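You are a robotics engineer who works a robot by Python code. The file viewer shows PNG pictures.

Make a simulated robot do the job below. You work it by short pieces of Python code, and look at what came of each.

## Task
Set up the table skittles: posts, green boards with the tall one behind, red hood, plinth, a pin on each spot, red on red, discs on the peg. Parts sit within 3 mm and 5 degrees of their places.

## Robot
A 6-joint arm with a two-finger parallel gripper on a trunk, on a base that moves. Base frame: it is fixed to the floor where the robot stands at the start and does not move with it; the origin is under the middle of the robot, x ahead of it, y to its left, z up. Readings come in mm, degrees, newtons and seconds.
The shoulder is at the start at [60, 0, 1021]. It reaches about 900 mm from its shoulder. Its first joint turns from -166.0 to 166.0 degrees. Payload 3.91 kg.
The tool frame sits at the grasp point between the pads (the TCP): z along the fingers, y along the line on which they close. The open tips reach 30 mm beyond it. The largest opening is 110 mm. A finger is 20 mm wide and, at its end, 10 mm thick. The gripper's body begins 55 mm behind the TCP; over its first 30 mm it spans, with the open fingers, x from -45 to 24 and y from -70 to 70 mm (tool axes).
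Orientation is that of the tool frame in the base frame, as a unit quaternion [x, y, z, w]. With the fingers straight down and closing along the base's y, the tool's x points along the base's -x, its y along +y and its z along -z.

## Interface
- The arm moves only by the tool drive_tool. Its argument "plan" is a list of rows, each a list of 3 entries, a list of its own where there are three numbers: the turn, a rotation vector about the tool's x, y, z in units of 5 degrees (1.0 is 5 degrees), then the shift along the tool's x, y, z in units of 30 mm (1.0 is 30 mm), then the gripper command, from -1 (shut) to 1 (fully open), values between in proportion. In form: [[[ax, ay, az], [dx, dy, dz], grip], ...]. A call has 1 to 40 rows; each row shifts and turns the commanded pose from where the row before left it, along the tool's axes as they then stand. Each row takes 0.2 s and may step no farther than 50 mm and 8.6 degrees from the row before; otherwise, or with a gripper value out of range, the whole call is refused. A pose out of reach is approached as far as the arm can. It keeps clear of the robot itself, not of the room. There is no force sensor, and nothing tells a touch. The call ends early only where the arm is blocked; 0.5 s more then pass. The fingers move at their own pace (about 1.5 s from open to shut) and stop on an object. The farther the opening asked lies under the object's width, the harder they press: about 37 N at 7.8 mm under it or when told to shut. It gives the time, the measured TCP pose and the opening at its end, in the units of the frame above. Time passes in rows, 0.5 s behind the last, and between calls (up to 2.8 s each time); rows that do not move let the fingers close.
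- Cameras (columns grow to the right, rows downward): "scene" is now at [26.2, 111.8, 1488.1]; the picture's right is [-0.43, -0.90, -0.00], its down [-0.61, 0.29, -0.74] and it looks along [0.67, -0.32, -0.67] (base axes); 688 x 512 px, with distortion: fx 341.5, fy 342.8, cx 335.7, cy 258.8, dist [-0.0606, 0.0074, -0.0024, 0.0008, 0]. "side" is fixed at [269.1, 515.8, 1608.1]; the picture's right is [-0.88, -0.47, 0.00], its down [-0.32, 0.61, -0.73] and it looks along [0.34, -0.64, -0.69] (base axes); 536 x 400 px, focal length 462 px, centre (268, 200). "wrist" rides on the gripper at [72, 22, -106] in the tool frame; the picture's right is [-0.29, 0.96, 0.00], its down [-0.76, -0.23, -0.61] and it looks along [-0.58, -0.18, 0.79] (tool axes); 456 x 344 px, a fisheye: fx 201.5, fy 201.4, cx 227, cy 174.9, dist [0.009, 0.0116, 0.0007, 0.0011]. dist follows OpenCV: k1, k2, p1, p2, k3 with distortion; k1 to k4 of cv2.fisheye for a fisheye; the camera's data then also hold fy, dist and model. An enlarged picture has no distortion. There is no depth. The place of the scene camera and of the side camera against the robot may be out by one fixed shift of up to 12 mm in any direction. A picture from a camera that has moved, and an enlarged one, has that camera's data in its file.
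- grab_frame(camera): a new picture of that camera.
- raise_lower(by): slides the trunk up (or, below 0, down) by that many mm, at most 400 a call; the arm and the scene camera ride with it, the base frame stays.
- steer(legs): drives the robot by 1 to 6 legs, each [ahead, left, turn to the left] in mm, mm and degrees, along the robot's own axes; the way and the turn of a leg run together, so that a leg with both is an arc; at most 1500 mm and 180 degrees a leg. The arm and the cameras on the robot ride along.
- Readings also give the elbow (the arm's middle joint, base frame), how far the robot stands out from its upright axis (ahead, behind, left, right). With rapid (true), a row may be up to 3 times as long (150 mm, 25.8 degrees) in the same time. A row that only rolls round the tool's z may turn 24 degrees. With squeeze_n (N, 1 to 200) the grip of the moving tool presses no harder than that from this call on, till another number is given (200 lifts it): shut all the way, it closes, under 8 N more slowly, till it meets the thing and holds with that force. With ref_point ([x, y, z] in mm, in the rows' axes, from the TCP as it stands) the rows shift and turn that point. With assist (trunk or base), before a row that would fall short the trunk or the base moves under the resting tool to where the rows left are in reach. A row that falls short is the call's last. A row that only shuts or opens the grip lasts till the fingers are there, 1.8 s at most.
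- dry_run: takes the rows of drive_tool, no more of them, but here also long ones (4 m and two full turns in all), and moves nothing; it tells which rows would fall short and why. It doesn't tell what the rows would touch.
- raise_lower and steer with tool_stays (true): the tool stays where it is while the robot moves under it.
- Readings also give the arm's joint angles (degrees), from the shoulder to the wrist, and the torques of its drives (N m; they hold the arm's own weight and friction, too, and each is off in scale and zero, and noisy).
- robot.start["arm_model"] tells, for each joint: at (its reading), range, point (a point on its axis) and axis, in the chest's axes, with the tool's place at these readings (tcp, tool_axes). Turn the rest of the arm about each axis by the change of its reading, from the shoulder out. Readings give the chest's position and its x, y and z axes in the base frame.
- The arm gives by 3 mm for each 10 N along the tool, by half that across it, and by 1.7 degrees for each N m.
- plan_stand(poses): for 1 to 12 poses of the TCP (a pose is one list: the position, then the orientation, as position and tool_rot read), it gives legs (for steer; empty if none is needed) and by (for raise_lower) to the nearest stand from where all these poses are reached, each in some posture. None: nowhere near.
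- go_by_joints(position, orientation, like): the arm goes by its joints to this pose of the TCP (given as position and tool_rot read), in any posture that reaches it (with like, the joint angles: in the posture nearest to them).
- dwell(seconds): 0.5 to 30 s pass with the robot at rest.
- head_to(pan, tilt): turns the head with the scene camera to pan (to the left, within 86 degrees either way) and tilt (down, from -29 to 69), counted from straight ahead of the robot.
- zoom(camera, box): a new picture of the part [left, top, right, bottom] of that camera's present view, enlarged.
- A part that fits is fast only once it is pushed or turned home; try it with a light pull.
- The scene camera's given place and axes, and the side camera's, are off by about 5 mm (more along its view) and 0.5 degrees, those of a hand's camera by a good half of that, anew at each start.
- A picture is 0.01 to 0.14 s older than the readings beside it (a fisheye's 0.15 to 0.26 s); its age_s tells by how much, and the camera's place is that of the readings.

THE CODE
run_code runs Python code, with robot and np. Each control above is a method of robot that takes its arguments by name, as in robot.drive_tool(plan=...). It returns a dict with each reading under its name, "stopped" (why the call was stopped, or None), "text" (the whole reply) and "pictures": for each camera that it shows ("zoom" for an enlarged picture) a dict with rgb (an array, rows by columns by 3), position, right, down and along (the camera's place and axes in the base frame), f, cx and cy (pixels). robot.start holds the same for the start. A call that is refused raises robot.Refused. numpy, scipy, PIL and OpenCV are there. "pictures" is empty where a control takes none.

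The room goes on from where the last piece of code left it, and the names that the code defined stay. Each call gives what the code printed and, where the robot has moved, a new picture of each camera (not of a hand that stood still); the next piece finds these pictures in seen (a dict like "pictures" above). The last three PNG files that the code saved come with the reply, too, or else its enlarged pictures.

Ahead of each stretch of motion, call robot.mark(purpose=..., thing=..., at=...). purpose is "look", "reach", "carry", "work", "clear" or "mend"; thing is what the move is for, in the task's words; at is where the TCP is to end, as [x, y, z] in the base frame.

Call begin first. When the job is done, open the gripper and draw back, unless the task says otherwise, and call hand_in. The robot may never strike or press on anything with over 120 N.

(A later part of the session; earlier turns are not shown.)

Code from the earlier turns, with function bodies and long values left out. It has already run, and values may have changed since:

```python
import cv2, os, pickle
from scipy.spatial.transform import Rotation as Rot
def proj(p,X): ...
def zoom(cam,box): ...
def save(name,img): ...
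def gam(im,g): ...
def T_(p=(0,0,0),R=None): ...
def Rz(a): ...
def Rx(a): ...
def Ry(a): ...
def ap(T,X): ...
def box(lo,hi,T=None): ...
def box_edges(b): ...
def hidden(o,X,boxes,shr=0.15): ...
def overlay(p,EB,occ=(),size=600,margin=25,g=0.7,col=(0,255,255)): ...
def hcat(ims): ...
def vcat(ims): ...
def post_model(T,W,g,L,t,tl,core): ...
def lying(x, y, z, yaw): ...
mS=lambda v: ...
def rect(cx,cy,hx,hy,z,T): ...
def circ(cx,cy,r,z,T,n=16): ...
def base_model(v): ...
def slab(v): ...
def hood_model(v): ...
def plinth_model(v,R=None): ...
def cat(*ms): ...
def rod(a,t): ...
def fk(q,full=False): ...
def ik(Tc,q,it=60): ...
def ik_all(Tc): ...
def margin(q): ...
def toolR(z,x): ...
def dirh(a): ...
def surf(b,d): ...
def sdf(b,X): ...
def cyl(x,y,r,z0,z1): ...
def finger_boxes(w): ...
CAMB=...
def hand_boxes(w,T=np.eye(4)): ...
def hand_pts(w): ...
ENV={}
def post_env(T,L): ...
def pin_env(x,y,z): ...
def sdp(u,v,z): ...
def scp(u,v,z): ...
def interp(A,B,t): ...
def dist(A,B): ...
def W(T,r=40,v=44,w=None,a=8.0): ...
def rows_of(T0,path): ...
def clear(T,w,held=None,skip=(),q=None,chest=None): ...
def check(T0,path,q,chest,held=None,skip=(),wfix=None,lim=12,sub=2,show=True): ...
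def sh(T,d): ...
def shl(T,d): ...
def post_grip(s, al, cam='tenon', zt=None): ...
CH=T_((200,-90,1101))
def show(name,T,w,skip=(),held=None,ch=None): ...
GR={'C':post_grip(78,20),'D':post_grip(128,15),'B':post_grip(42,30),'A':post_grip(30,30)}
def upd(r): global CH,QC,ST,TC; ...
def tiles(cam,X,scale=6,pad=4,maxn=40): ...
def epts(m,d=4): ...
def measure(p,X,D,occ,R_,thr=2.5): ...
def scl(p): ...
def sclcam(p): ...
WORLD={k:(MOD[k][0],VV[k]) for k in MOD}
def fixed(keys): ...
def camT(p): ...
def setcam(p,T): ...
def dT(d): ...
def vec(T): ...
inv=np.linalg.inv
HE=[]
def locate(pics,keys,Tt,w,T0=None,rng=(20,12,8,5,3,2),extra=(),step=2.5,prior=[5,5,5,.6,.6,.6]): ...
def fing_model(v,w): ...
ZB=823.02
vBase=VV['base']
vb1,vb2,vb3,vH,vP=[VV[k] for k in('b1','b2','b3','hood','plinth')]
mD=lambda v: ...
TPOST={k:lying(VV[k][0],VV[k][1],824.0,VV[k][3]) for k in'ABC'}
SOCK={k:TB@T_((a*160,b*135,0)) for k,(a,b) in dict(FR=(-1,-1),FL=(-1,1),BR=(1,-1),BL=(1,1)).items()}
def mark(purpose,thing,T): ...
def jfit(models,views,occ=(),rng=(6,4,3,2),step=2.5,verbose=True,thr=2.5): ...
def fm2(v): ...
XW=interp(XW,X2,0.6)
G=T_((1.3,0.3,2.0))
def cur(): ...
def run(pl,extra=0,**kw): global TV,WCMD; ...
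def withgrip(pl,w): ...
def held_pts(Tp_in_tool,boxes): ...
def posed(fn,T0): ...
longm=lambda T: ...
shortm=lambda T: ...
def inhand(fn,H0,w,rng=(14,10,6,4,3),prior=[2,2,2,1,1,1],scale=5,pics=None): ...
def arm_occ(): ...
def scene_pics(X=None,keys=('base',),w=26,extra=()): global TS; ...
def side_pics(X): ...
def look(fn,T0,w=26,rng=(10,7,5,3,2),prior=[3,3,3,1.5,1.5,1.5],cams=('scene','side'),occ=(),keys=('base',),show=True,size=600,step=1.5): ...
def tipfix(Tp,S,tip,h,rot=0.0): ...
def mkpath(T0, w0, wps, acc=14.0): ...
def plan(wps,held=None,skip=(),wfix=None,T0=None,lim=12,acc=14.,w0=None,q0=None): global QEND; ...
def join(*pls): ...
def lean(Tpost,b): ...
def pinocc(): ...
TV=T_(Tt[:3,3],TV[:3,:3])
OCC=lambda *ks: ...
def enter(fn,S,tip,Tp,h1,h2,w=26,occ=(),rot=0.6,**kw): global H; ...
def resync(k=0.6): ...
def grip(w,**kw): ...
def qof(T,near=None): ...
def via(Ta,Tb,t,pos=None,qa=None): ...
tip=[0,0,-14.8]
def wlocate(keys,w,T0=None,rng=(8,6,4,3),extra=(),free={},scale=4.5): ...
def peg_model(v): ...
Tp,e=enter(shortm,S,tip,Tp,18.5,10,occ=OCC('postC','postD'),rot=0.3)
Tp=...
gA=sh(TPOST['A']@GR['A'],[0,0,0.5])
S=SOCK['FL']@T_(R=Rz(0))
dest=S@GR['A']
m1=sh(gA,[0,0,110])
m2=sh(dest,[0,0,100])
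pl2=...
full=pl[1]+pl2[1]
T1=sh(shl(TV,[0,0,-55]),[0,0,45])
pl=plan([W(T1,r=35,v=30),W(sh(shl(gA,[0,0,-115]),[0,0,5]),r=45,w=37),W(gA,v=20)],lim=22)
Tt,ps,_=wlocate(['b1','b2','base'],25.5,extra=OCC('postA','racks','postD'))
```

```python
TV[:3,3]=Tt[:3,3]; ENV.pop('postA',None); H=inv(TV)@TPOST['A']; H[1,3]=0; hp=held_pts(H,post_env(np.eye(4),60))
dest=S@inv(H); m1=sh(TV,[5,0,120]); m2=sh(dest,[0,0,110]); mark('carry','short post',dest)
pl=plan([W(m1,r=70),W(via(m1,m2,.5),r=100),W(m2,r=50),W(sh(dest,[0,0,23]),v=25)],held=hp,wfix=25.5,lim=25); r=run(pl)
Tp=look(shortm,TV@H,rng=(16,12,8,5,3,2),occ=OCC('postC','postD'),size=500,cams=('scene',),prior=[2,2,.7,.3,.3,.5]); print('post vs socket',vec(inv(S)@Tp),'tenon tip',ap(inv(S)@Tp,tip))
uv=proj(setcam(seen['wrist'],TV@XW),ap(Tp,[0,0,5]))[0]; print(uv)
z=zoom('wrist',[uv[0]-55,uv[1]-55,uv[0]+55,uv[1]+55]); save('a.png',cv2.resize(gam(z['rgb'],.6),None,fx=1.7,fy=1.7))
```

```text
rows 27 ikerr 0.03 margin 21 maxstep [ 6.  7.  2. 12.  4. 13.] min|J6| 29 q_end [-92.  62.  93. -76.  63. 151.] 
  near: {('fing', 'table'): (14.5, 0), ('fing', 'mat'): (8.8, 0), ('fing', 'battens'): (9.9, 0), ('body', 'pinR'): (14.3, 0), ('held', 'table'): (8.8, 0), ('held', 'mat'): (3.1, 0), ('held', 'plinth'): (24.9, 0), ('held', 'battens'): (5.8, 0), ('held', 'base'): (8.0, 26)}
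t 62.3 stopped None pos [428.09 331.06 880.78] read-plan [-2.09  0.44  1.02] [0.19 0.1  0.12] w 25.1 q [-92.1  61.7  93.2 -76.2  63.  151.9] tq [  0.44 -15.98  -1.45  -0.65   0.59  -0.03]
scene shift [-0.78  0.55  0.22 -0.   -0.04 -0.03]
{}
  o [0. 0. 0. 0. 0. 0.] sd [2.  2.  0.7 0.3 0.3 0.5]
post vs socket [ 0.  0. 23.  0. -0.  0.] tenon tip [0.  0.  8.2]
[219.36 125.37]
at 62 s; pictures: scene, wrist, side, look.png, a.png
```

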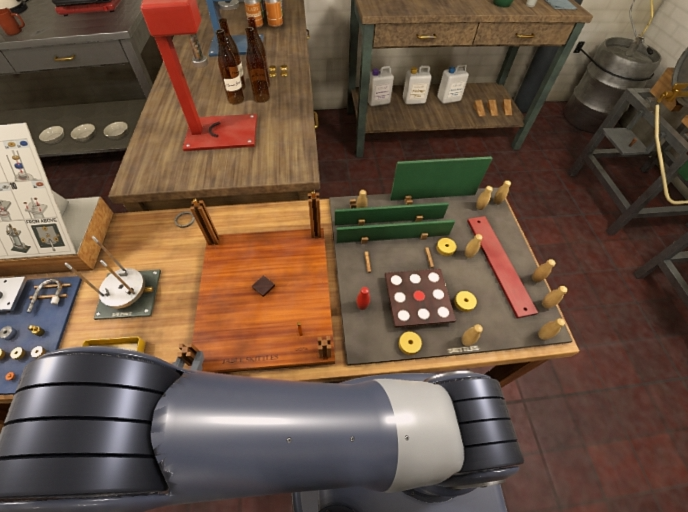

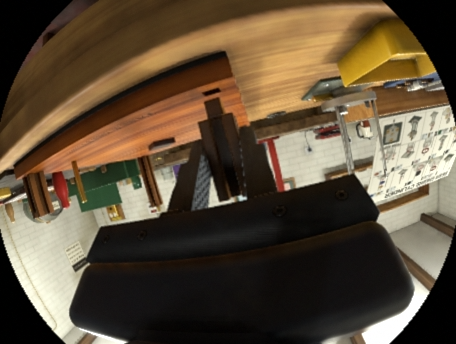

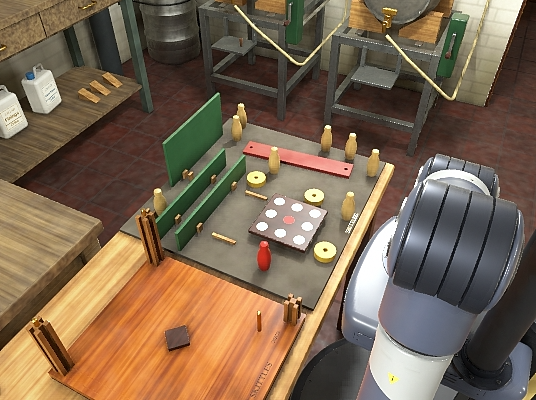

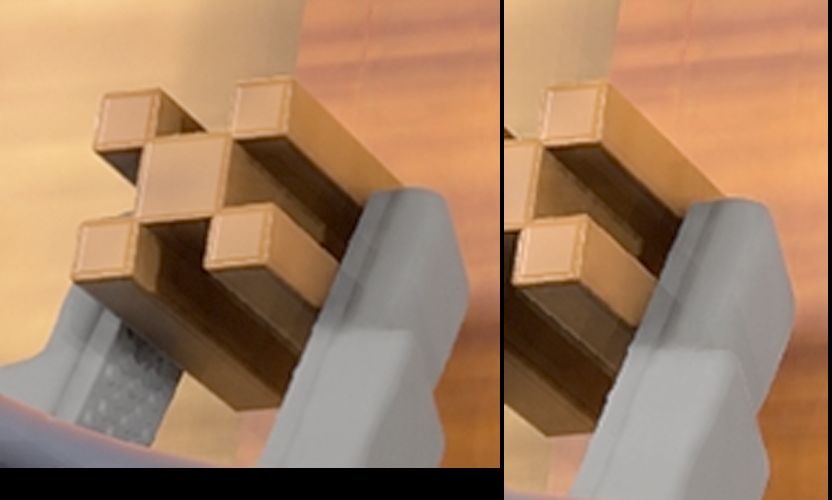

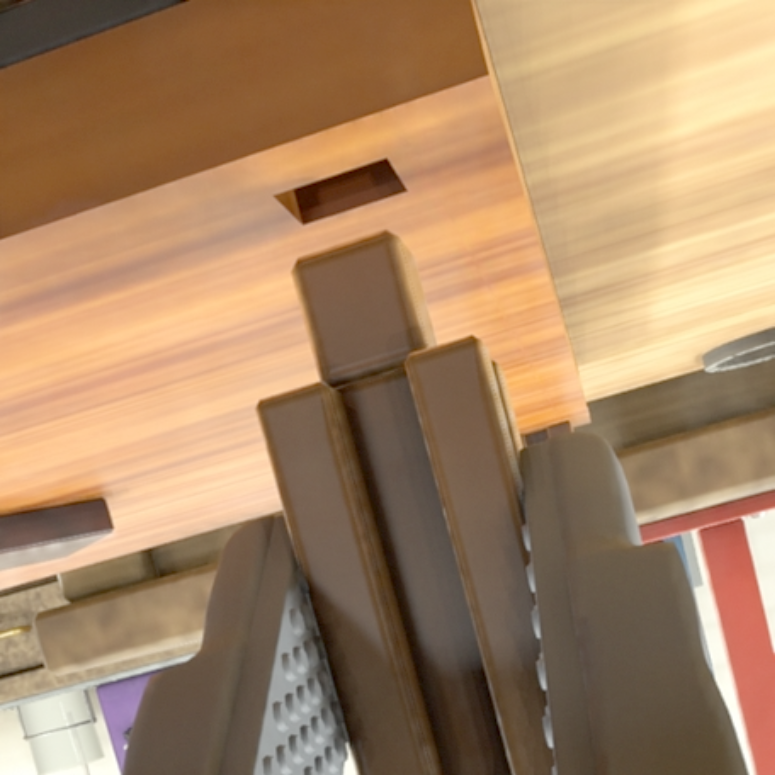

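```python
def look2(fn,T0,w,keys=('base',),occ=(),rng=(14,10,7,5,3,2),prior=[2,2,2,.6,.6,.6],side=False,size=600,arm=False,wkeys=None,wscale=5):
    X=epts(fn(T0)); Tg=T_((G@TC)[:3,3]*.6+TV[:3,3]*.4,TV[:3,:3]); T0=T0.copy(); T0[:3,3]+=Tg[:3,3]-TV[:3,3]
    hb=hand_boxes(w,Tg); wkeys=keys if wkeys is None else wkeys
    Xw=np.vstack([X,epts(cat(*[WORLD[k][0](WORLD[k][1]) for k in wkeys]),8)]); Xw=Xw[~hidden(ap(Tg,XW[:3,3]),Xw,hb)]
    wp=[dict(setcam(p,Tg@XW),w=.5) for p in tiles('wrist',Xw,scale=wscale)]
    sp=[dict(p,sel=lambda k,X:np.full(len(X),k=='o')) for p in scene_pics(X,keys,w,fn(T0)[1]+list(occ))]
    vs={'w':(wp,[1,1,1,.15,.15,.15]),'scene':(sp,None,arm_occ() if arm else [])}
    if side: vs['side']=([dict(p,sel=lambda k,X:np.full(len(X),k=='o')) for p in side_pics(X)],None,arm_occ() if arm else [])
    ms=fixed(wkeys); ms['o']=(posed(fn,T0),np.zeros(6),prior)
    V_,d=jfit(ms,vs,hb+list(occ),rng=rng,step=1.5); T=T0@dT(V_['o']); Tc=Tg@XW@dT(d['w']); Tt=Tc@inv(XW)
    print('tool by wrist cam - plan',Tt[:3,3]-TV[:3,3],np.degrees(Rot.from_matrix(Tt[:3,:3]@TV[:3,:3].T).as_rotvec()))
    return T,Tt,vs
def best(ps,X):
    def cnt(p): uv=proj(p,X); return ((uv>0)&(uv<np.array(p['rgb'].shape[1::-1]))).all(1).sum()
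    return max(ps,key=cnt)
Tp,Tt,vs=look2(shortm,TV@H,25.5,occ=OCC('postC','postD','postB','peg'))
print('post vs socket',vec(inv(S)@Tp),'tenon tip',ap(inv(S)@Tp,tip))
save('a.png',hcat([overlay(best(vs['scene'][0],epts(shortm(Tp))),shortm(Tp),hand_boxes(25.5,Tt),size=700),overlay(setcam(z,Tt@XW),cat(shortm(Tp),base_model(vBase)),hand_boxes(25.5,Tt),size=800)]))
```

```text
scene shift [-0.14  0.1  -0.02  0.01  0.01 -0.  ]
{'w:base': (1223, 0.22), 'w:o': (386, 0.94), 'scene:o': (429, 0.26)}
  o [ 0.47 -0.93 -1.43 -0.14  0.01  0.17] sd [0.08 0.06 0.08 0.06 0.09 0.12]
  cam w [-1.58 -1.01  0.81  0.14  0.19 -0.22] sd [0.08 0.14 0.2  0.02 0.02 0.02]
tool by wrist cam - plan [-0.41 -0.67 -0.87] [-0.23  0.13  0.19]
post vs socket [-0.77 -0.63 22.18 -0.14  0.01  0.17] tenon tip [-0.78 -0.66  7.38]
at 62 s; pictures: a.png
```

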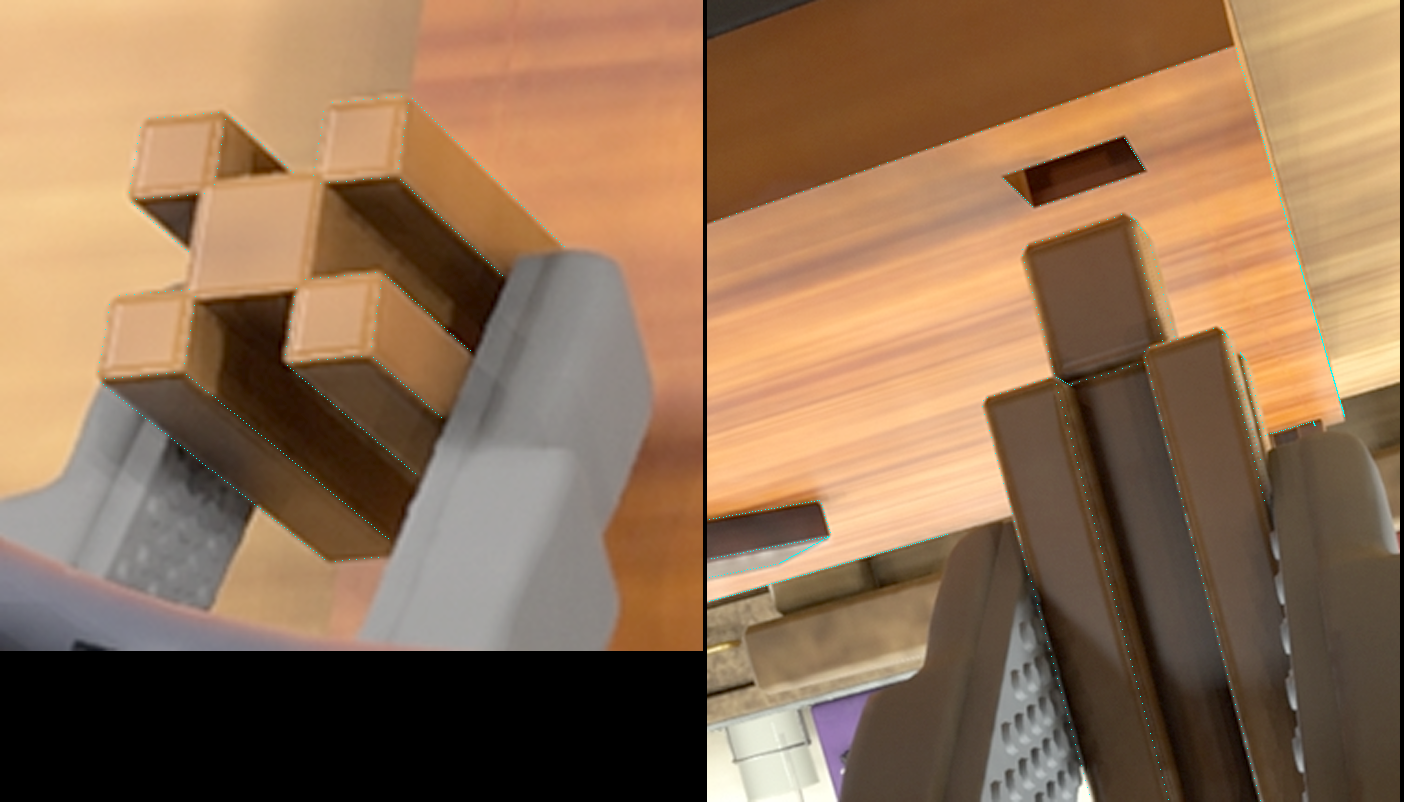

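```python
H=inv(TV)@Tp
r=run(plan([W(tipfix(Tp,S,tip,18,0.3),v=4,r=1),W(tipfix(Tp,S,tip,10,0.3),v=4)],wfix=25.5,lim=0))
Tp,Tt,vs=look2(shortm,TV@H,25.5,occ=OCC('postC','postD','postB','peg','base')); e=vec(inv(S)@Tp); print('vs seat',e)
if e[2]<12.3:
    r=run(plan([W(tipfix(Tp,S,tip,-1.0,rot=0.3),v=5)],wfix=25.5,lim=0))
    Tp,Tt,vs=look2(shortm,S@T_((0,0,0.)),25.5,occ=OCC('postC','postD','postB','peg','base')); print('seated',vec(inv(S)@Tp))
z=zoom('wrist',[160,60,280,180]); save('a.png',gam(z['rgb'],.6))
```

```text
rows 5 ikerr 0.01 margin 19 maxstep [0. 1. 0. 0. 0. 0.] min|J6| 63 q_end [-92.  64.  92. -77.  63. 153.] 
  near: {}
t 63.5 stopped None pos [428.84 331.73 868.6 ] read-plan [-2.74 -0.33  3.2 ] [ 0.21 -0.25  0.08] w 25.1 q [-92.1  63.4  92.2 -76.6  63.2 152.7] tq [  0.25 -12.17  -0.6    0.05  -0.63   0.09]
scene shift [ 0.14 -0.13 -0.77 -0.    0.02  0.  ]
{'w:base': (1110, 0.27), 'w:o': (359, 0.81), 'scene:o': (289, 0.29)}
  o [ 1.16  0.15  1.85 -0.47 -0.09 -0.06] sd [0.09 0.06 0.09 0.07 0.11 0.13]
  cam w [-0.57  0.48  1.97  0.01  0.16 -0.28] sd [0.11 0.16 0.26 0.02 0.03 0.02]
tool by wrist cam - plan [ 0.2  -0.83  2.54] [-0.3   0.01  0.13]
vs seat [-0.49  0.04 13.77 -0.56 -0.09  0.06]
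at 64 s; pictures: scene, wrist, side, a.png
```

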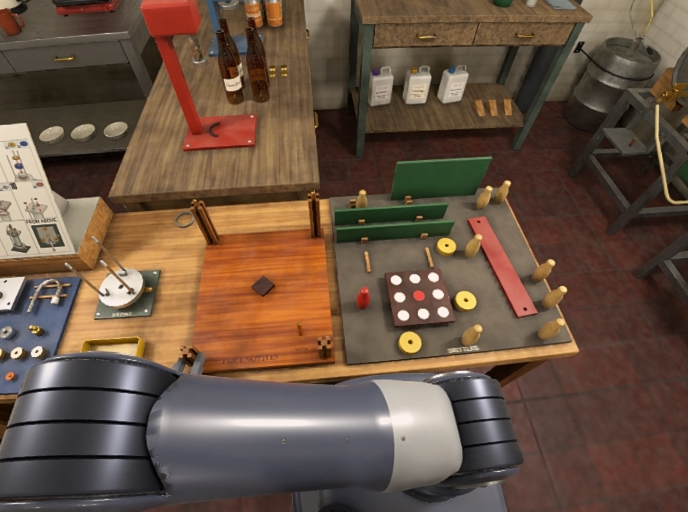

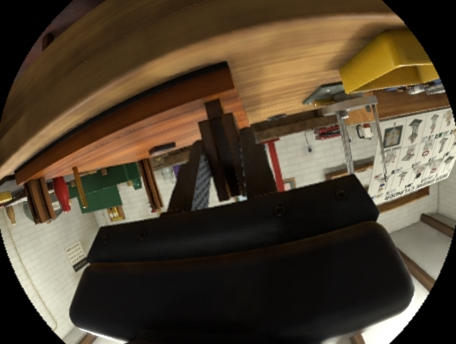

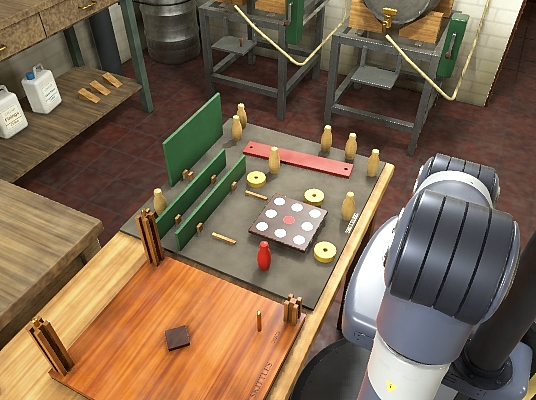

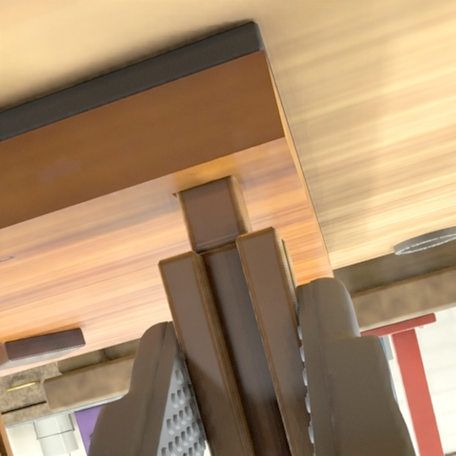

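```python
mark('mend','short post',S@inv(H))
r=run(plan([W(sh(TV,[1.0,0,4.6]),v=4,r=0.3),W(sh(TV,[1.1,0,-0.5]),v=3)],wfix=25.5,lim=0))
Tp,Tt,vs=look2(shortm,TV@H,25.5,occ=OCC('postC','postD','postB','peg','base')); e=vec(inv(S)@Tp); print('vs seat',e)
if e[2]<12.3:
    mark('work','short post',S@inv(H))
    r=run(plan([W(tipfix(Tp,S,tip,-1.0,rot=0.3),v=5)],wfix=25.5,lim=0))
    Tp,Tt,vs=look2(shortm,S@T_((0,0,0.)),25.5,occ=OCC('postC','postD','postB','peg','base')); print('seated',vec(inv(S)@Tp))
z=zoom('wrist',[160,60,280,180]); save('a.png',gam(z['rgb'],.6))
```

```text
rows 5 ikerr 0.02 margin 19 maxstep [0. 0. 0. 0. 0. 0.] min|J6| 63 q_end [-92.  64.  92. -77.  63. 153.] 
  near: {}
t 64.8 stopped None pos [429.94 331.73 868.1 ] read-plan [-2.74  1.17  0.2 ] [-0.09  0.1  -0.1 ] w 25.1 q [-91.9  63.7  92.  -76.5  62.8 152.5] tq [  0.36 -15.29  -2.73  -1.17   0.21   0.02]
scene shift [ 0.18  0.34  0.39  0.01 -0.02  0.  ]
{'w:base': (1067, 0.18), 'w:o': (352, 0.92), 'scene:o': (468, 0.29)}
  o [ 0.73 -1.01  2.18 -0.12 -0.12 -0.06] sd [0.08 0.06 0.08 0.06 0.09 0.11]
  cam w [-1.42  1.58  2.19  0.21  0.12 -0.47] sd [0.1  0.16 0.27 0.02 0.03 0.02]
tool by wrist cam - plan [ 0.18 -1.03  1.15] [-0.46  0.24  0.12]
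vs seat [ 0.21 -0.27 11.81 -0.21 -0.12  0.06]
rows 4 ikerr 0.02 margin 18 maxstep [0. 1. 0. 1. 0. 0.] min|J6| 62 q_end [-92.  66.  91. -77.  62. 154.] 
  near: {}
t 65.8 stopped None pos [429.73 332.   855.31] read-plan [-3.13  0.1   4.39] [ 0.15 -0.19  0.09] w 25.1 q [-91.9  65.3  91.3 -77.1  62.7 153.8] tq [ -0.09 -12.56  -1.64  -0.69  -0.7    0.03]
scene shift [ 0.08  0.1  -0.33  0.01  0.01  0.01]
{'w:base': (853, 0.29), 'w:o': (381, 0.81), 'scene:o': (283, 0.29)}
  o [ 1.44 -1.18 -0.91 -0.76  0.26 -0.25] sd [0.1  0.06 0.07 0.07 0.11 0.13]
  cam w [-1.34  2.11  0.86  0.18  0.1  -0.5 ] sd [0.16 0.14 0.29 0.02 0.05 0.02]
tool by wrist cam - plan [-1.43 -1.59  4.08] [-0.48  0.22  0.09]
seated [-0.43 -1.06  1.73 -0.76  0.26 -0.25]
at 66 s; pictures: scene, wrist, side, a.png
```

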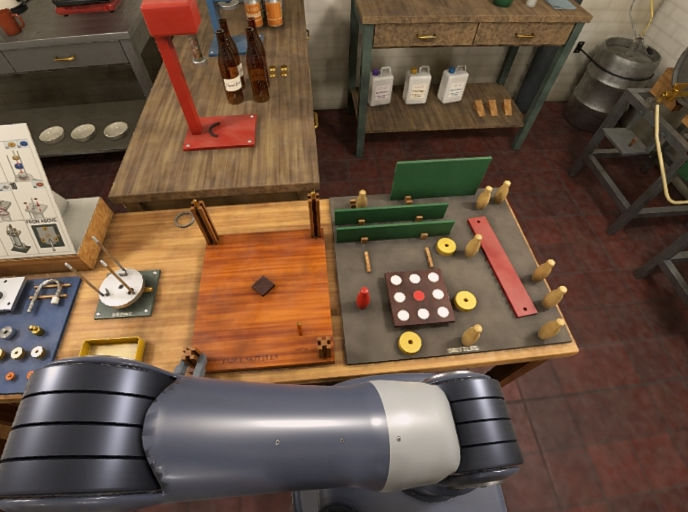

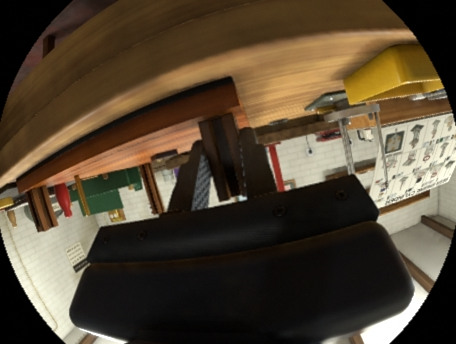

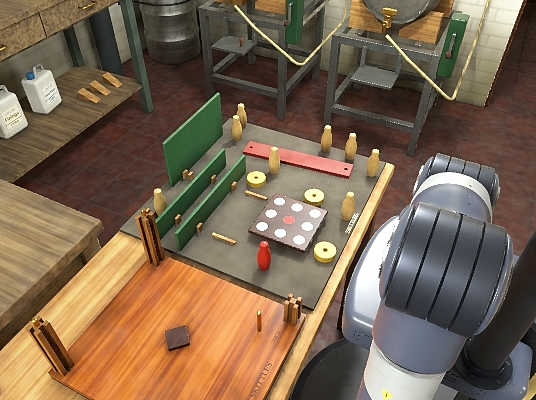

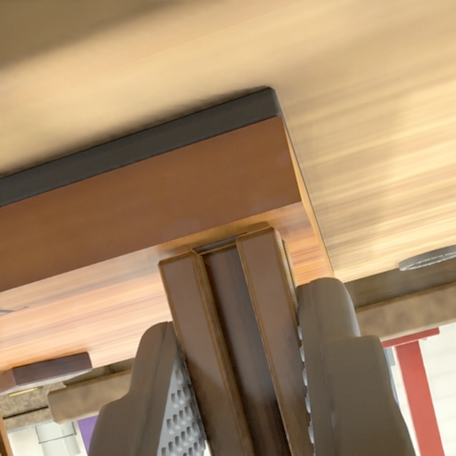

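```python
ENV['postA']=post_env(SOCK['FL'],60)
T1=sh(shl(TV,[0,0,-55]),[0,0,45]); mark('clear','short post',T1); r=grip(42); TV[:3,3]+=0.35*((G@TC)[:3,3]-TV[:3,3])
Tb1=T_(vb1[:3],Rz(vb1[3]))     # board frame: x across, y along, z up from its lower edge
GB=T_((0,0,57.2+4),toolR([0,0,-1],[0,1,0])); g1=Tb1@GB; show('b1',g1,26,skip=['b1'],ch=G@CH)
mark('reach','green board',g1)
T1=sh(shl(TV,[0,0,-55]),[0,0,45]); T2=sh(g1,[0,0,110])
pl=plan([W(T1,r=35,v=30),W(via(T1,T2,.5,pos=[540,110,1010]),r=120),W(T2,r=50,w=26),W(g1,v=22)],lim=22); r=run(withgrip(pl,0))
PT={}
for k,s_,fn in(('C','BL',longm),('D','BR',longm),('B','FR',shortm),('A','FL',shortm)):
    PT[s_]=look(fn,SOCK[s_],w=8,rng=(5,4,3,2),occ=OCC('base'),show=False,prior=[.6,.6,.05 if s_=='FL' else .5,.1,.1,1.5],cams=('scene',) if s_=='FL' else('scene','side')); print(s_,vec(inv(SOCK[s_])@PT[s_]))
save('a.png',np.zeros((8,8,3),np.uint8))
```

```text
t 67.3 stopped None pos [429.73 332.   855.31] read-plan [ 0.17  0.2  -0.51] [ 0.05 -0.19  0.04] w 42.1 q [-91.8  65.9  91.  -77.4  62.6 154.1] tq [  0.47 -15.83  -1.17  -0.8    0.49   0.05]
b1 [ 765. -133.  873.] [([4.0, 55.0, 79.0, 0.0, 45.0, 84.0], 63), ([4.0, 55.0, 79.0, -180.0, -45.0, -96.0], -16)] {}
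rows 24 ikerr 0.02 margin 18 maxstep [9. 5. 6. 6. 3. 6.] min|J6| 45 q_end [ 4. 55. 79.  0. 45. 84.] 
  near: {('fing', 'base'): (10.7, 0), ('fing', 'postA'): (7.0, 0), ('fing', 'b1'): (9.3, 21)}
t 73.1 stopped None pos [ 765.15 -133.08  872.61] read-plan [ 0.85 -0.72 -1.21] [0.15 0.49 0.27] w 7.3 q [ 4.1 55.6 78.7  0.4 46.2 83.6] tq [ -0.19 -16.7   -4.69   0.03  -0.24  -0.04]
scene shift [ 0.36 -1.03  0.83 -0.03  0.02  0.02]
{'scene:o': (1452, 0.34), 'side:o': (1155, 0.37)}
  o [ 0.31  0.16  0.03  0.04 -0.04 -0.41] sd [0.04 0.02 0.05 0.01 0.02 0.05]
BL [ 0.31  0.16  0.03  0.04 -0.04 -0.41]
scene shift [ 0.02 -0.34  0.06 -0.02 -0.   -0.02]
{'scene:o': (1438, 0.41), 'side:o': (1225, 0.25)}
  o [ 0.1   0.22  0.01 -0.04 -0.06  0.18] sd [0.04 0.03 0.05 0.02 0.02 0.08]
BR [ 0.1   0.22  0.01 -0.04 -0.06  0.18]
scene shift [-0.07  0.   -0.04 -0.    0.01  0.01]
{'scene:o': (346, 0.74), 'side:o': (402, 0.27)}
  o [ 0.05  0.17  0.25 -0.03  0.09 -0.03] sd [0.04 0.05 0.09 0.06 0.05 0.1 ]
FR [ 0.05  0.17  0.25 -0.03  0.09 -0.03]
scene shift [ 0.42 -0.2   0.31 -0.01 -0.03  0.  ]
{'scene:o': (405, 0.21)}
  o [ 0.42  0.26 -0.   -0.04  0.05 -0.35] sd [0.07 0.07 0.05 0.07 0.07 0.13]
FL [ 0.42  0.26 -0.   -0.04  0.05 -0.35]
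at 73 s; pictures: scene, wrist, side, a.png
```

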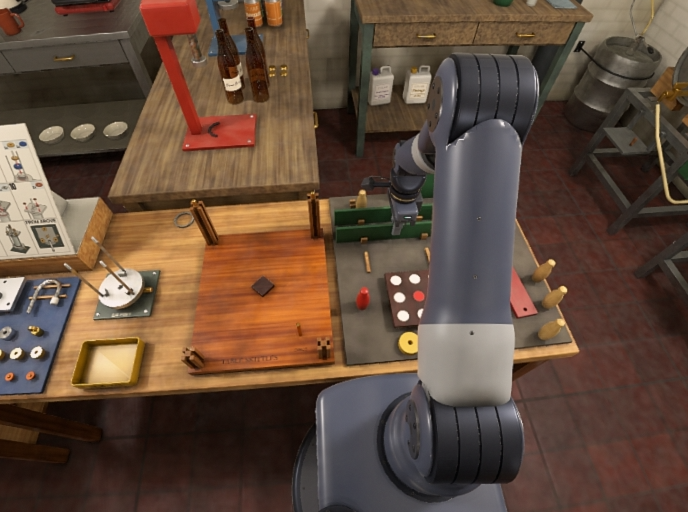

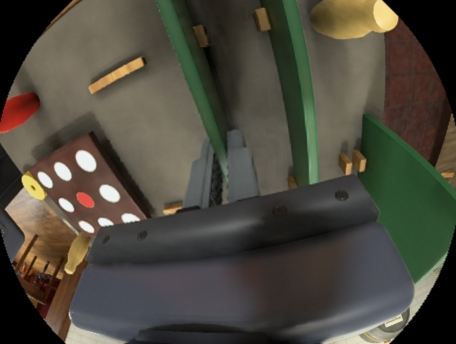

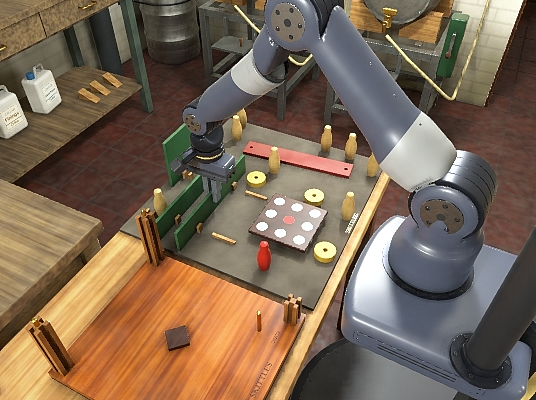

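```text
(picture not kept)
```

```python
def boardm(L,Hh): 
    def f(T): b=box([-3.72,-L/2,0],[3.72,L/2,Hh],T); return box_edges(b),[b]
    return f
lowm=boardm(305.1,57.0); tallm=boardm(255.6,136.9)
def seat_between(a,b):   # +y of the board points from post a to post b
    pa,pb=PT[a][:3,3],PT[b][:3,3]; d=pb-pa; return T_(np.r_[(pa+pb)[:2]/2,ZB],Rz(np.degrees(np.arctan2(d[1],d[0]))-90))
for k,s_,L in(('C','BL',140),('D','BR',140),('B','FR',60),('A','FL',60)):
    ENV['post'+k]=[b for b in (longm if L>100 else shortm)(PT[s_])[1]]+([box([-3.7,-3.7,L],[3.7,3.7,L+13],PT[s_])] if L>100 else [])
POSTS=lambda: OCC('postA','postB','postC','postD')
TV[:3,3]+=0.5*((G@TC)[:3,3]-TV[:3,3])
ENV.pop('b1',None); H=inv(TV)@Tb1; H[1,3]=0; hp=held_pts(H,lowm(np.eye(4))[1])
S=seat_between('BL','FL'); dest=S@inv(H); preI=S@T_((0,15,68))@inv(H); T0=cur()
m1=sh(T0,[0,0,125]); m2=interp(T0,dest,.65); m2[:3,3]=[590,-70,1000]; m3=S@T_((0,30,95))@inv(H)
mark('carry','green board',dest)
pl=plan([W(m1,r=60,v=35),W(m2,r=110),W(m3,r=40),W(preI,v=20)],held=hp,wfix=7.5,lim=25)
```

```text
rows 22 ikerr 0.02 margin 42 maxstep [7. 5. 7. 0. 4. 7.] min|J6| 46 q_end [-53.  52.  67.  -0.  60.  51.] 
  near: {('held', 'table'): (9.4, 0), ('held', 'mat'): (3.7, 0), ('held', 'd1'): (17.6, 0), ('held', 'racks'): (0.1, 0), ('held', 'postC'): (9.7, 21), ('held', 'postA'): (8.6, 21)}
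at 73 s; pictures: none, as the robot has not moved
```

```python
r=run(pl)
def ends(Tp,S,L,Hh):
    E=inv(S)@Tp; c=ap(E,[[0,-L/2,0],[0,-L/2,Hh],[0,L/2,0]]); c[:,1]-=np.array([-L/2,-L/2,L/2]); c[1,2]-=Hh
    print('  rear-bottom',c[0],'rear-top',c[1],'front-bottom',c[2],'rot',vec(E)[3:]); return c
Tp=look(lowm,TV@H,w=7.5,rng=(16,12,8,5,3,2),occ=POSTS(),size=600,step=2.5); c=ends(Tp,S,305.1,57)
```

```text
t 78.3 stopped None pos [597.63 336.73 951.61] read-plan [-0.63  1.27  0.99] [-0.12  0.23  0.01] w 7.3 q [-52.6  52.4  67.    0.3  60.7  50.6] tq [  0.3  -17.81  -4.85  -0.02   0.    -0.02]
scene shift [-0.27  0.09 -0.23 -0.03 -0.04  0.01]
{'scene:o': (280, 0.14), 'side:o': (47, 0.25)}
  o [ 0.67 -0.88  0.48 -0.05 -0.11  0.01] sd [0.04 0.1  0.13 0.07 0.05 0.02]
  rear-bottom [ 0.7  14.12 68.61] rear-top [ 0.59 14.17 68.61] front-bottom [ 0.64 14.12 68.35] rot [-0.05 -0.11  0.01]
at 78 s; pictures: scene, wrist, side, look.png
```

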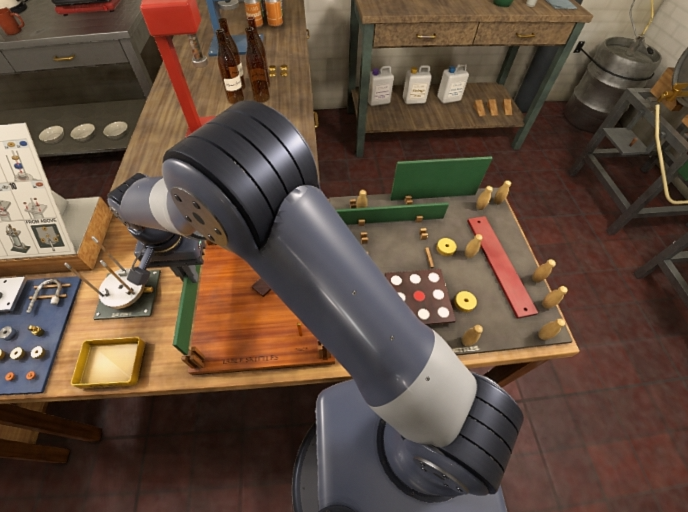

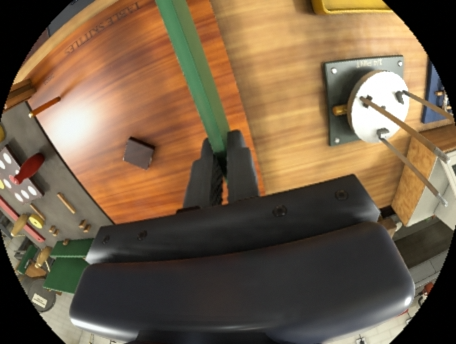

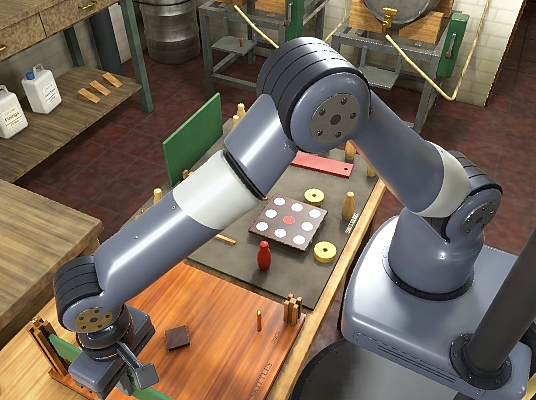

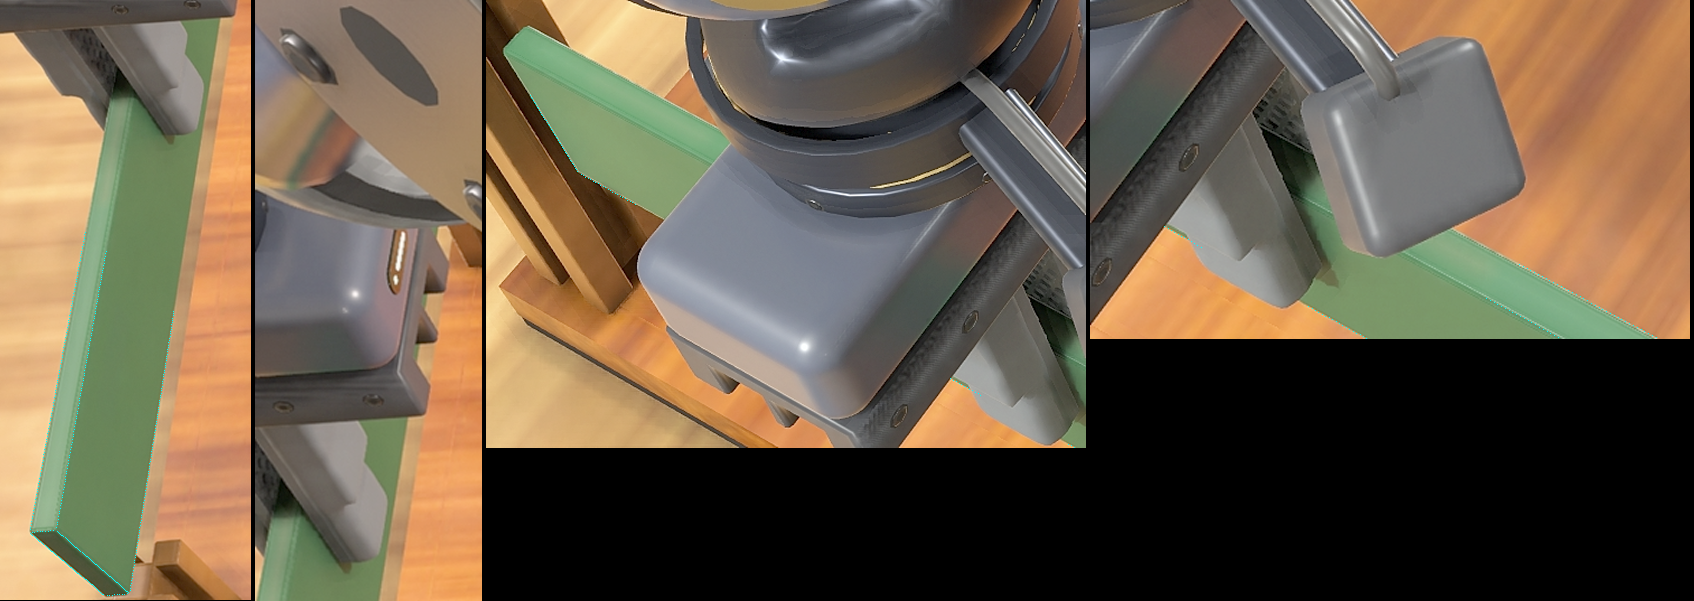

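```python
_arm=arm_occ
def arm_small():
    _,ps,_,_=fk(QC,True); ps=ap(G@CH,ps); B=[]
    for a,b,r in((ps[1],ps[2],50),(ps[3],ps[4],36),(ps[2],ps[3],50),(ps[4],ap(TV,[0,0,-110]),32)):
        d=b-a; L=np.linalg.norm(d); B.append(box([-r,-r,-r*.6],[r,r,L+r*.3],T_(a,toolR(d,[0.3,0.5,0.1]))))
    return B+[(TV@b[0],b[1]) for b in CAMB[:1]]
arm_occ=arm_small
Tp=look(lowm,Tp,w=7.5,rng=(4,3,2),occ=POSTS(),show=False,step=2); c=ends(Tp,S,305.1,57)
def tofit(Tp,S,off,rot=1.0):
    E=inv(S)@Tp; Rn=Rot.from_rotvec((1-rot)*Rot.from_matrix(E[:3,:3]).as_rotvec()).as_matrix(); return S@T_(off,Rn)@inv(Tp)@TV
H=inv(TV)@Tp
r=run(plan([W(tofit(Tp,S,(0,9,67),0),v=5,r=1),W(tofit(Tp,S,(0,0,63),0),v=4)],wfix=7.5,lim=0))
Tp=look(lowm,TV@H,w=7.5,rng=(8,5,3,2),occ=POSTS(),size=600,step=2); c=ends(Tp,S,305.1,57)
```

```text
scene shift [-0.19 -0.35 -0.04 -0.02  0.01 -0.03]
{'scene:o': (498, 0.15), 'side:o': (109, 0.45)}
  o [-0.03 -0.13 -0.05 -0.02 -0.03 -0.04] sd [0.03 0.07 0.07 0.04 0.04 0.01]
  rear-bottom [ 0.56 13.98 68.6 ] rear-top [ 0.43 14.05 68.6 ] front-bottom [ 0.72 13.98 68.26] rot [-0.06 -0.14 -0.03]
rows 5 ikerr 0.02 margin 54 maxstep [0. 0. 1. 0. 0. 0.] min|J6| 60 q_end [-51.  54.  65.   0.  61.  49.] 
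  near: {}
t 79.6 stopped None pos [611.63 336.53 946.19] read-plan [-2.13  0.97  1.31] [-0.12  0.57  0.01] w 7.3 q [-51.4  53.7  65.2   0.4  61.3  49.3] tq [  2.25 -17.82  -5.59  -1.1   -0.52   0.02]
scene shift [ 1.44  1.23  0.2   0.09 -0.01 -0.09]
{'scene:o': (498, 0.16), 'side:o': (120, 0.54)}
  o [-1.67  1.68 -1.45  0.17  0.11  0.02] sd [0.03 0.07 0.07 0.04 0.04 0.02]
  rear-bottom [-1.68  1.68 61.26] rear-top [-1.71  1.57 61.26] front-bottom [-1.64  1.68 61.84] rot [ 0.11 -0.03 -0.01]
at 80 s; pictures: scene, wrist, side, look.png
```

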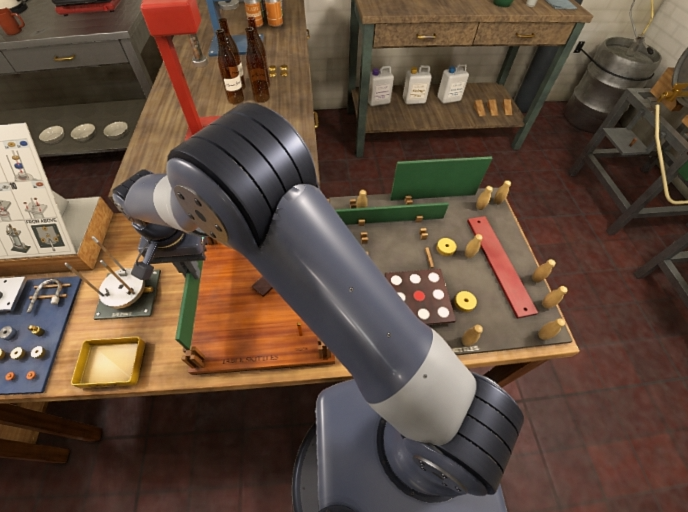

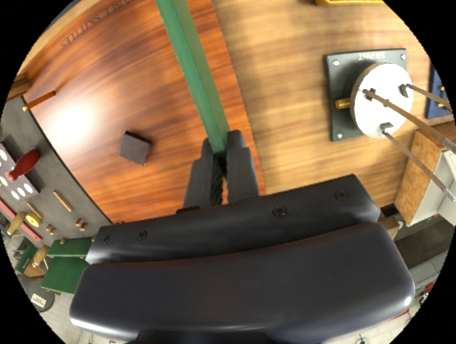

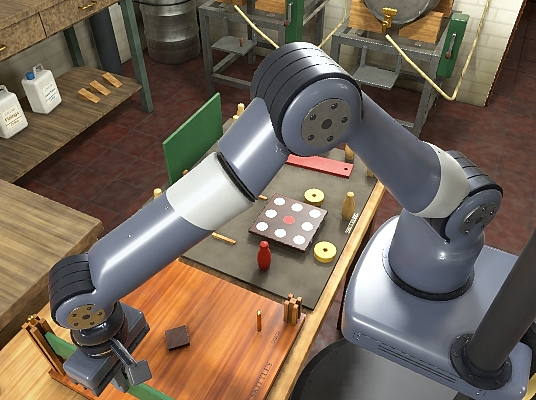

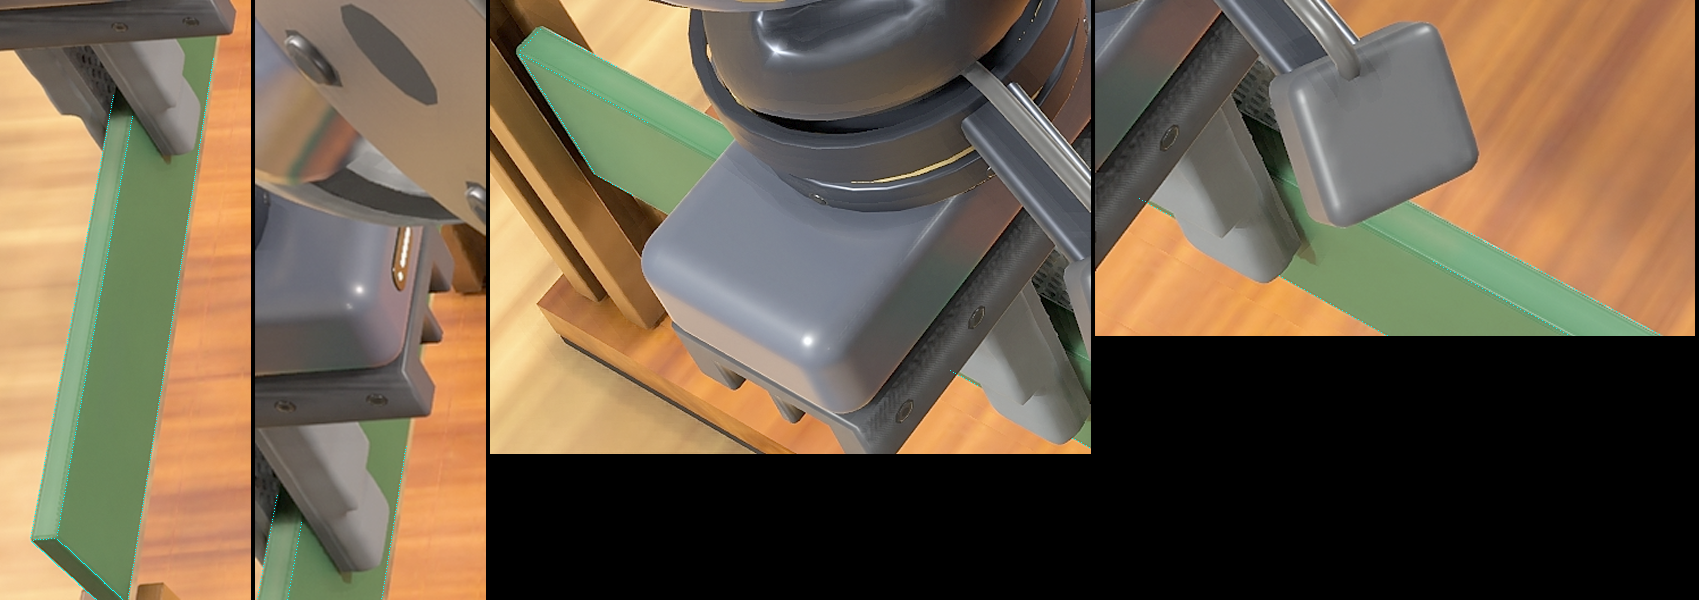

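```python
mark('mend','green board',S@inv(H))
def shS(T,S,d): return sh(T,S[:3,:3]@np.array(d,float))
r=run(plan([W(shS(TV,S,[1.0,3.5,0.8]),v=3)],wfix=7.5,lim=0))
Tp=look(lowm,TV@H,w=7.5,rng=(8,5,3,2),occ=POSTS(),show=False,step=2); c=ends(Tp,S,305.1,57)
Tq=look(longm,PT['BL'],w=7.5,rng=(14,10,6,4,3,2),occ=OCC('base')+lowm(Tp)[1],prior=[.6,.6,.5,2,2,2],cams=('side',),size=700); print(vec(inv(SOCK['BL'])@Tq))
```

```text
rows 3 ikerr 0.02 margin 54 maxstep [0. 0. 0. 0. 1. 0.] min|J6| 61 q_end [-52.  54.  66.   0.  61.  50.] 
  near: {}
t 80.7 stopped None pos [608.1  337.42 946.99] read-plan [ 0.6  -0.12 -0.29] [-0.01  0.34  0.13] w 7.3 q [-51.7  53.5  65.7   0.2  60.9  49.7] tq [  0.51 -17.58  -5.17  -0.07  -0.07   0.03]
scene shift [ 0.11 -0.2   0.12  0.01  0.05  0.05]
{'scene:o': (500, 0.15), 'side:o': (112, 0.72)}
  o [-2.39 -0.68 -2.76 -0.02  0.13  0.02] sd [0.03 0.07 0.07 0.04 0.04 0.02]
  rear-bottom [-1.4   2.82 61.25] rear-top [-1.41  2.9  61.25] front-bottom [-1.36  2.82 60.82] rot [-0.08 -0.   -0.01]
{'side:o': (641, 0.32)}
  o [-0.48 -1.67 -0.31 -0.95 -1.04 -5.7 ] sd [0.51 0.17 0.46 0.07 0.24 0.06]
[-0.18 -1.51 -0.28 -0.91 -1.08 -6.12]
at 81 s; pictures: scene, wrist, side, look.png
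```

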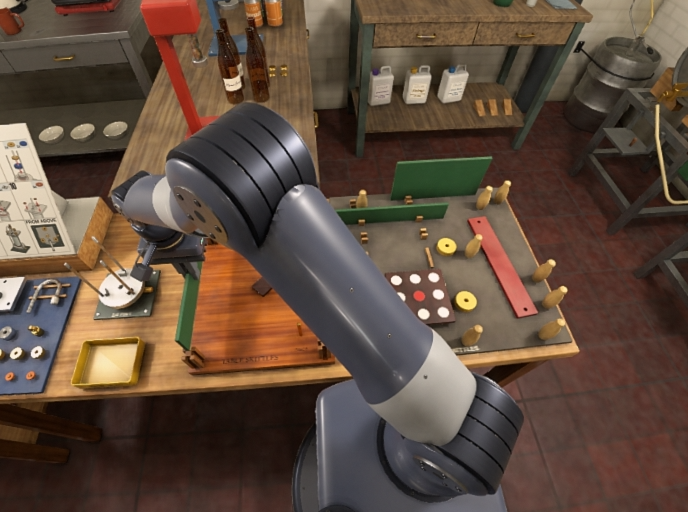

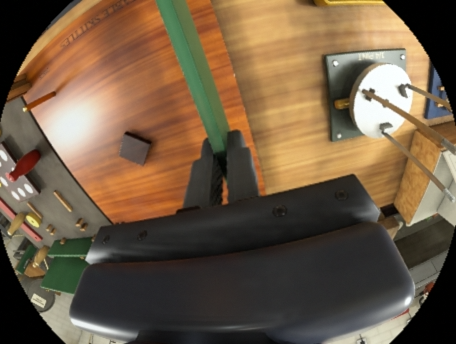

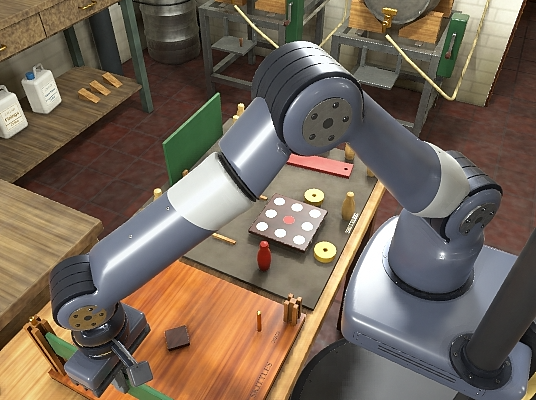

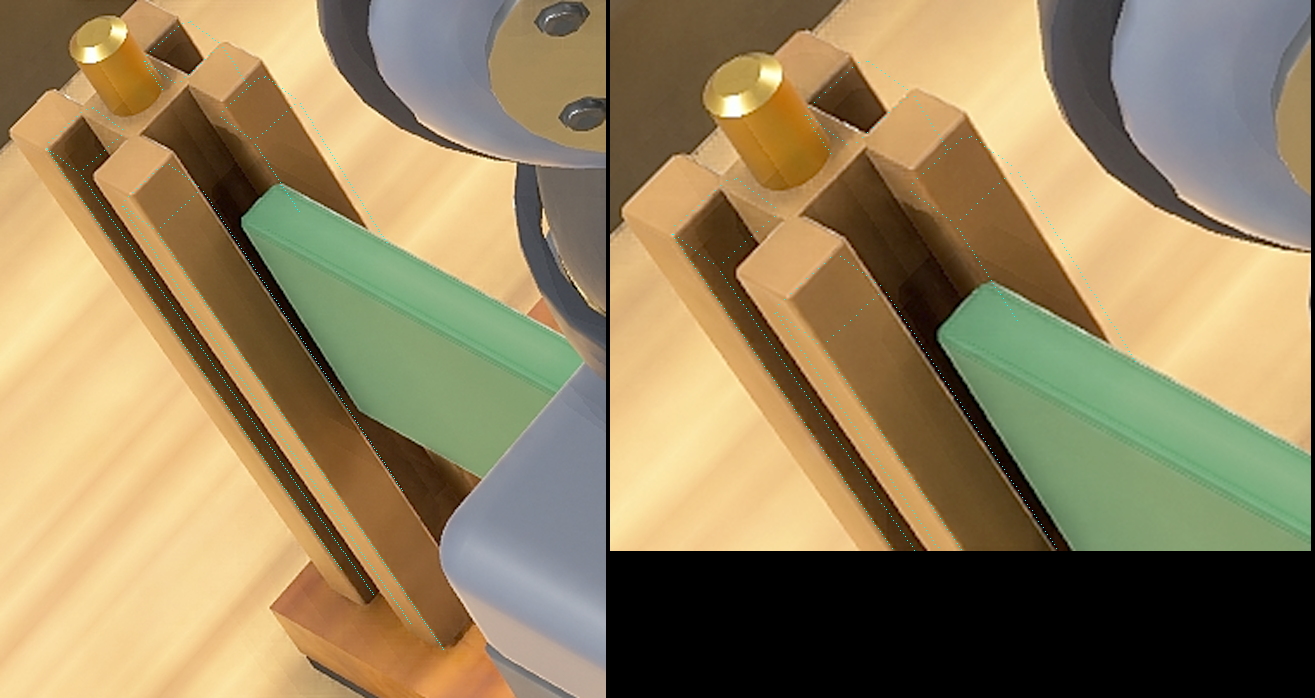

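```python
def postfit(s_,fn,occ,w,cams=('side',),tilts=((0,0),),size=600):
    out=[]
    for tx,ty in tilts:
        T0=PT[s_]@T_((0,0,abs(ty)*.22+abs(tx)*.22),Rx(tx)@Ry(ty)); T=look(fn,T0,w=w,rng=(8,6,4,3,2),occ=OCC('base')+occ,prior=[.4,.4,.3,1,1,1],cams=cams,size=size); print(s_,vec(inv(SOCK[s_])@T)); out.append(T)
    return out
r=run(plan([W(shS(TV,S,[1.5,0,0.4]),v=3)],wfix=7.5,lim=0))
Tp=look(lowm,shS(Tp,S,[1.2,0,0]),w=7.5,rng=(8,5,3,2),occ=POSTS(),show=False,step=2); c=ends(Tp,S,305.1,57)
_=postfit('BL',longm,lowm(Tp)[1],7.5)
```

```text
rows 2 ikerr 0.00 margin 54 maxstep [0. 0. 0. 0. 0. 0.] min|J6| 61 q_end [-52.  54.  66.   0.  61.  50.] 
  near: {}
t 81.5 stopped None pos [608.05 338.92 947.39] read-plan [ 0.45 -0.32 -0.89] [-0.12  0.34  0.13] w 7.3 q [-51.8  53.7  65.2   0.2  61.3  49.9] tq [ -0.36 -18.63  -4.83  -0.07  -0.04  -0.03]
scene shift [ 1.06  0.71  0.26  0.05  0.05 -0.02]
{'scene:o': (463, 0.09), 'side:o': (102, 0.58)}
  o [-0.39 -0.9  -2.42 -0.06  0.23 -0.07] sd [0.04 0.08 0.08 0.04 0.04 0.02]
  rear-bottom [-0.78  1.92 59.  ] rear-top [-0.55  2.06 59.  ] front-bottom [-0.36  1.92 58.24] rot [-0.14  0.22 -0.08]
{'side:o': (899, 0.38)}
  o [ 0.12 -0.04  0.1  -0.73 -0.08  0.62] sd [0.22 0.08 0.25 0.03 0.08 0.06]
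BL [ 0.43  0.12  0.13 -0.69 -0.12  0.2 ]
at 82 s; pictures: scene, wrist, side, look.png
```

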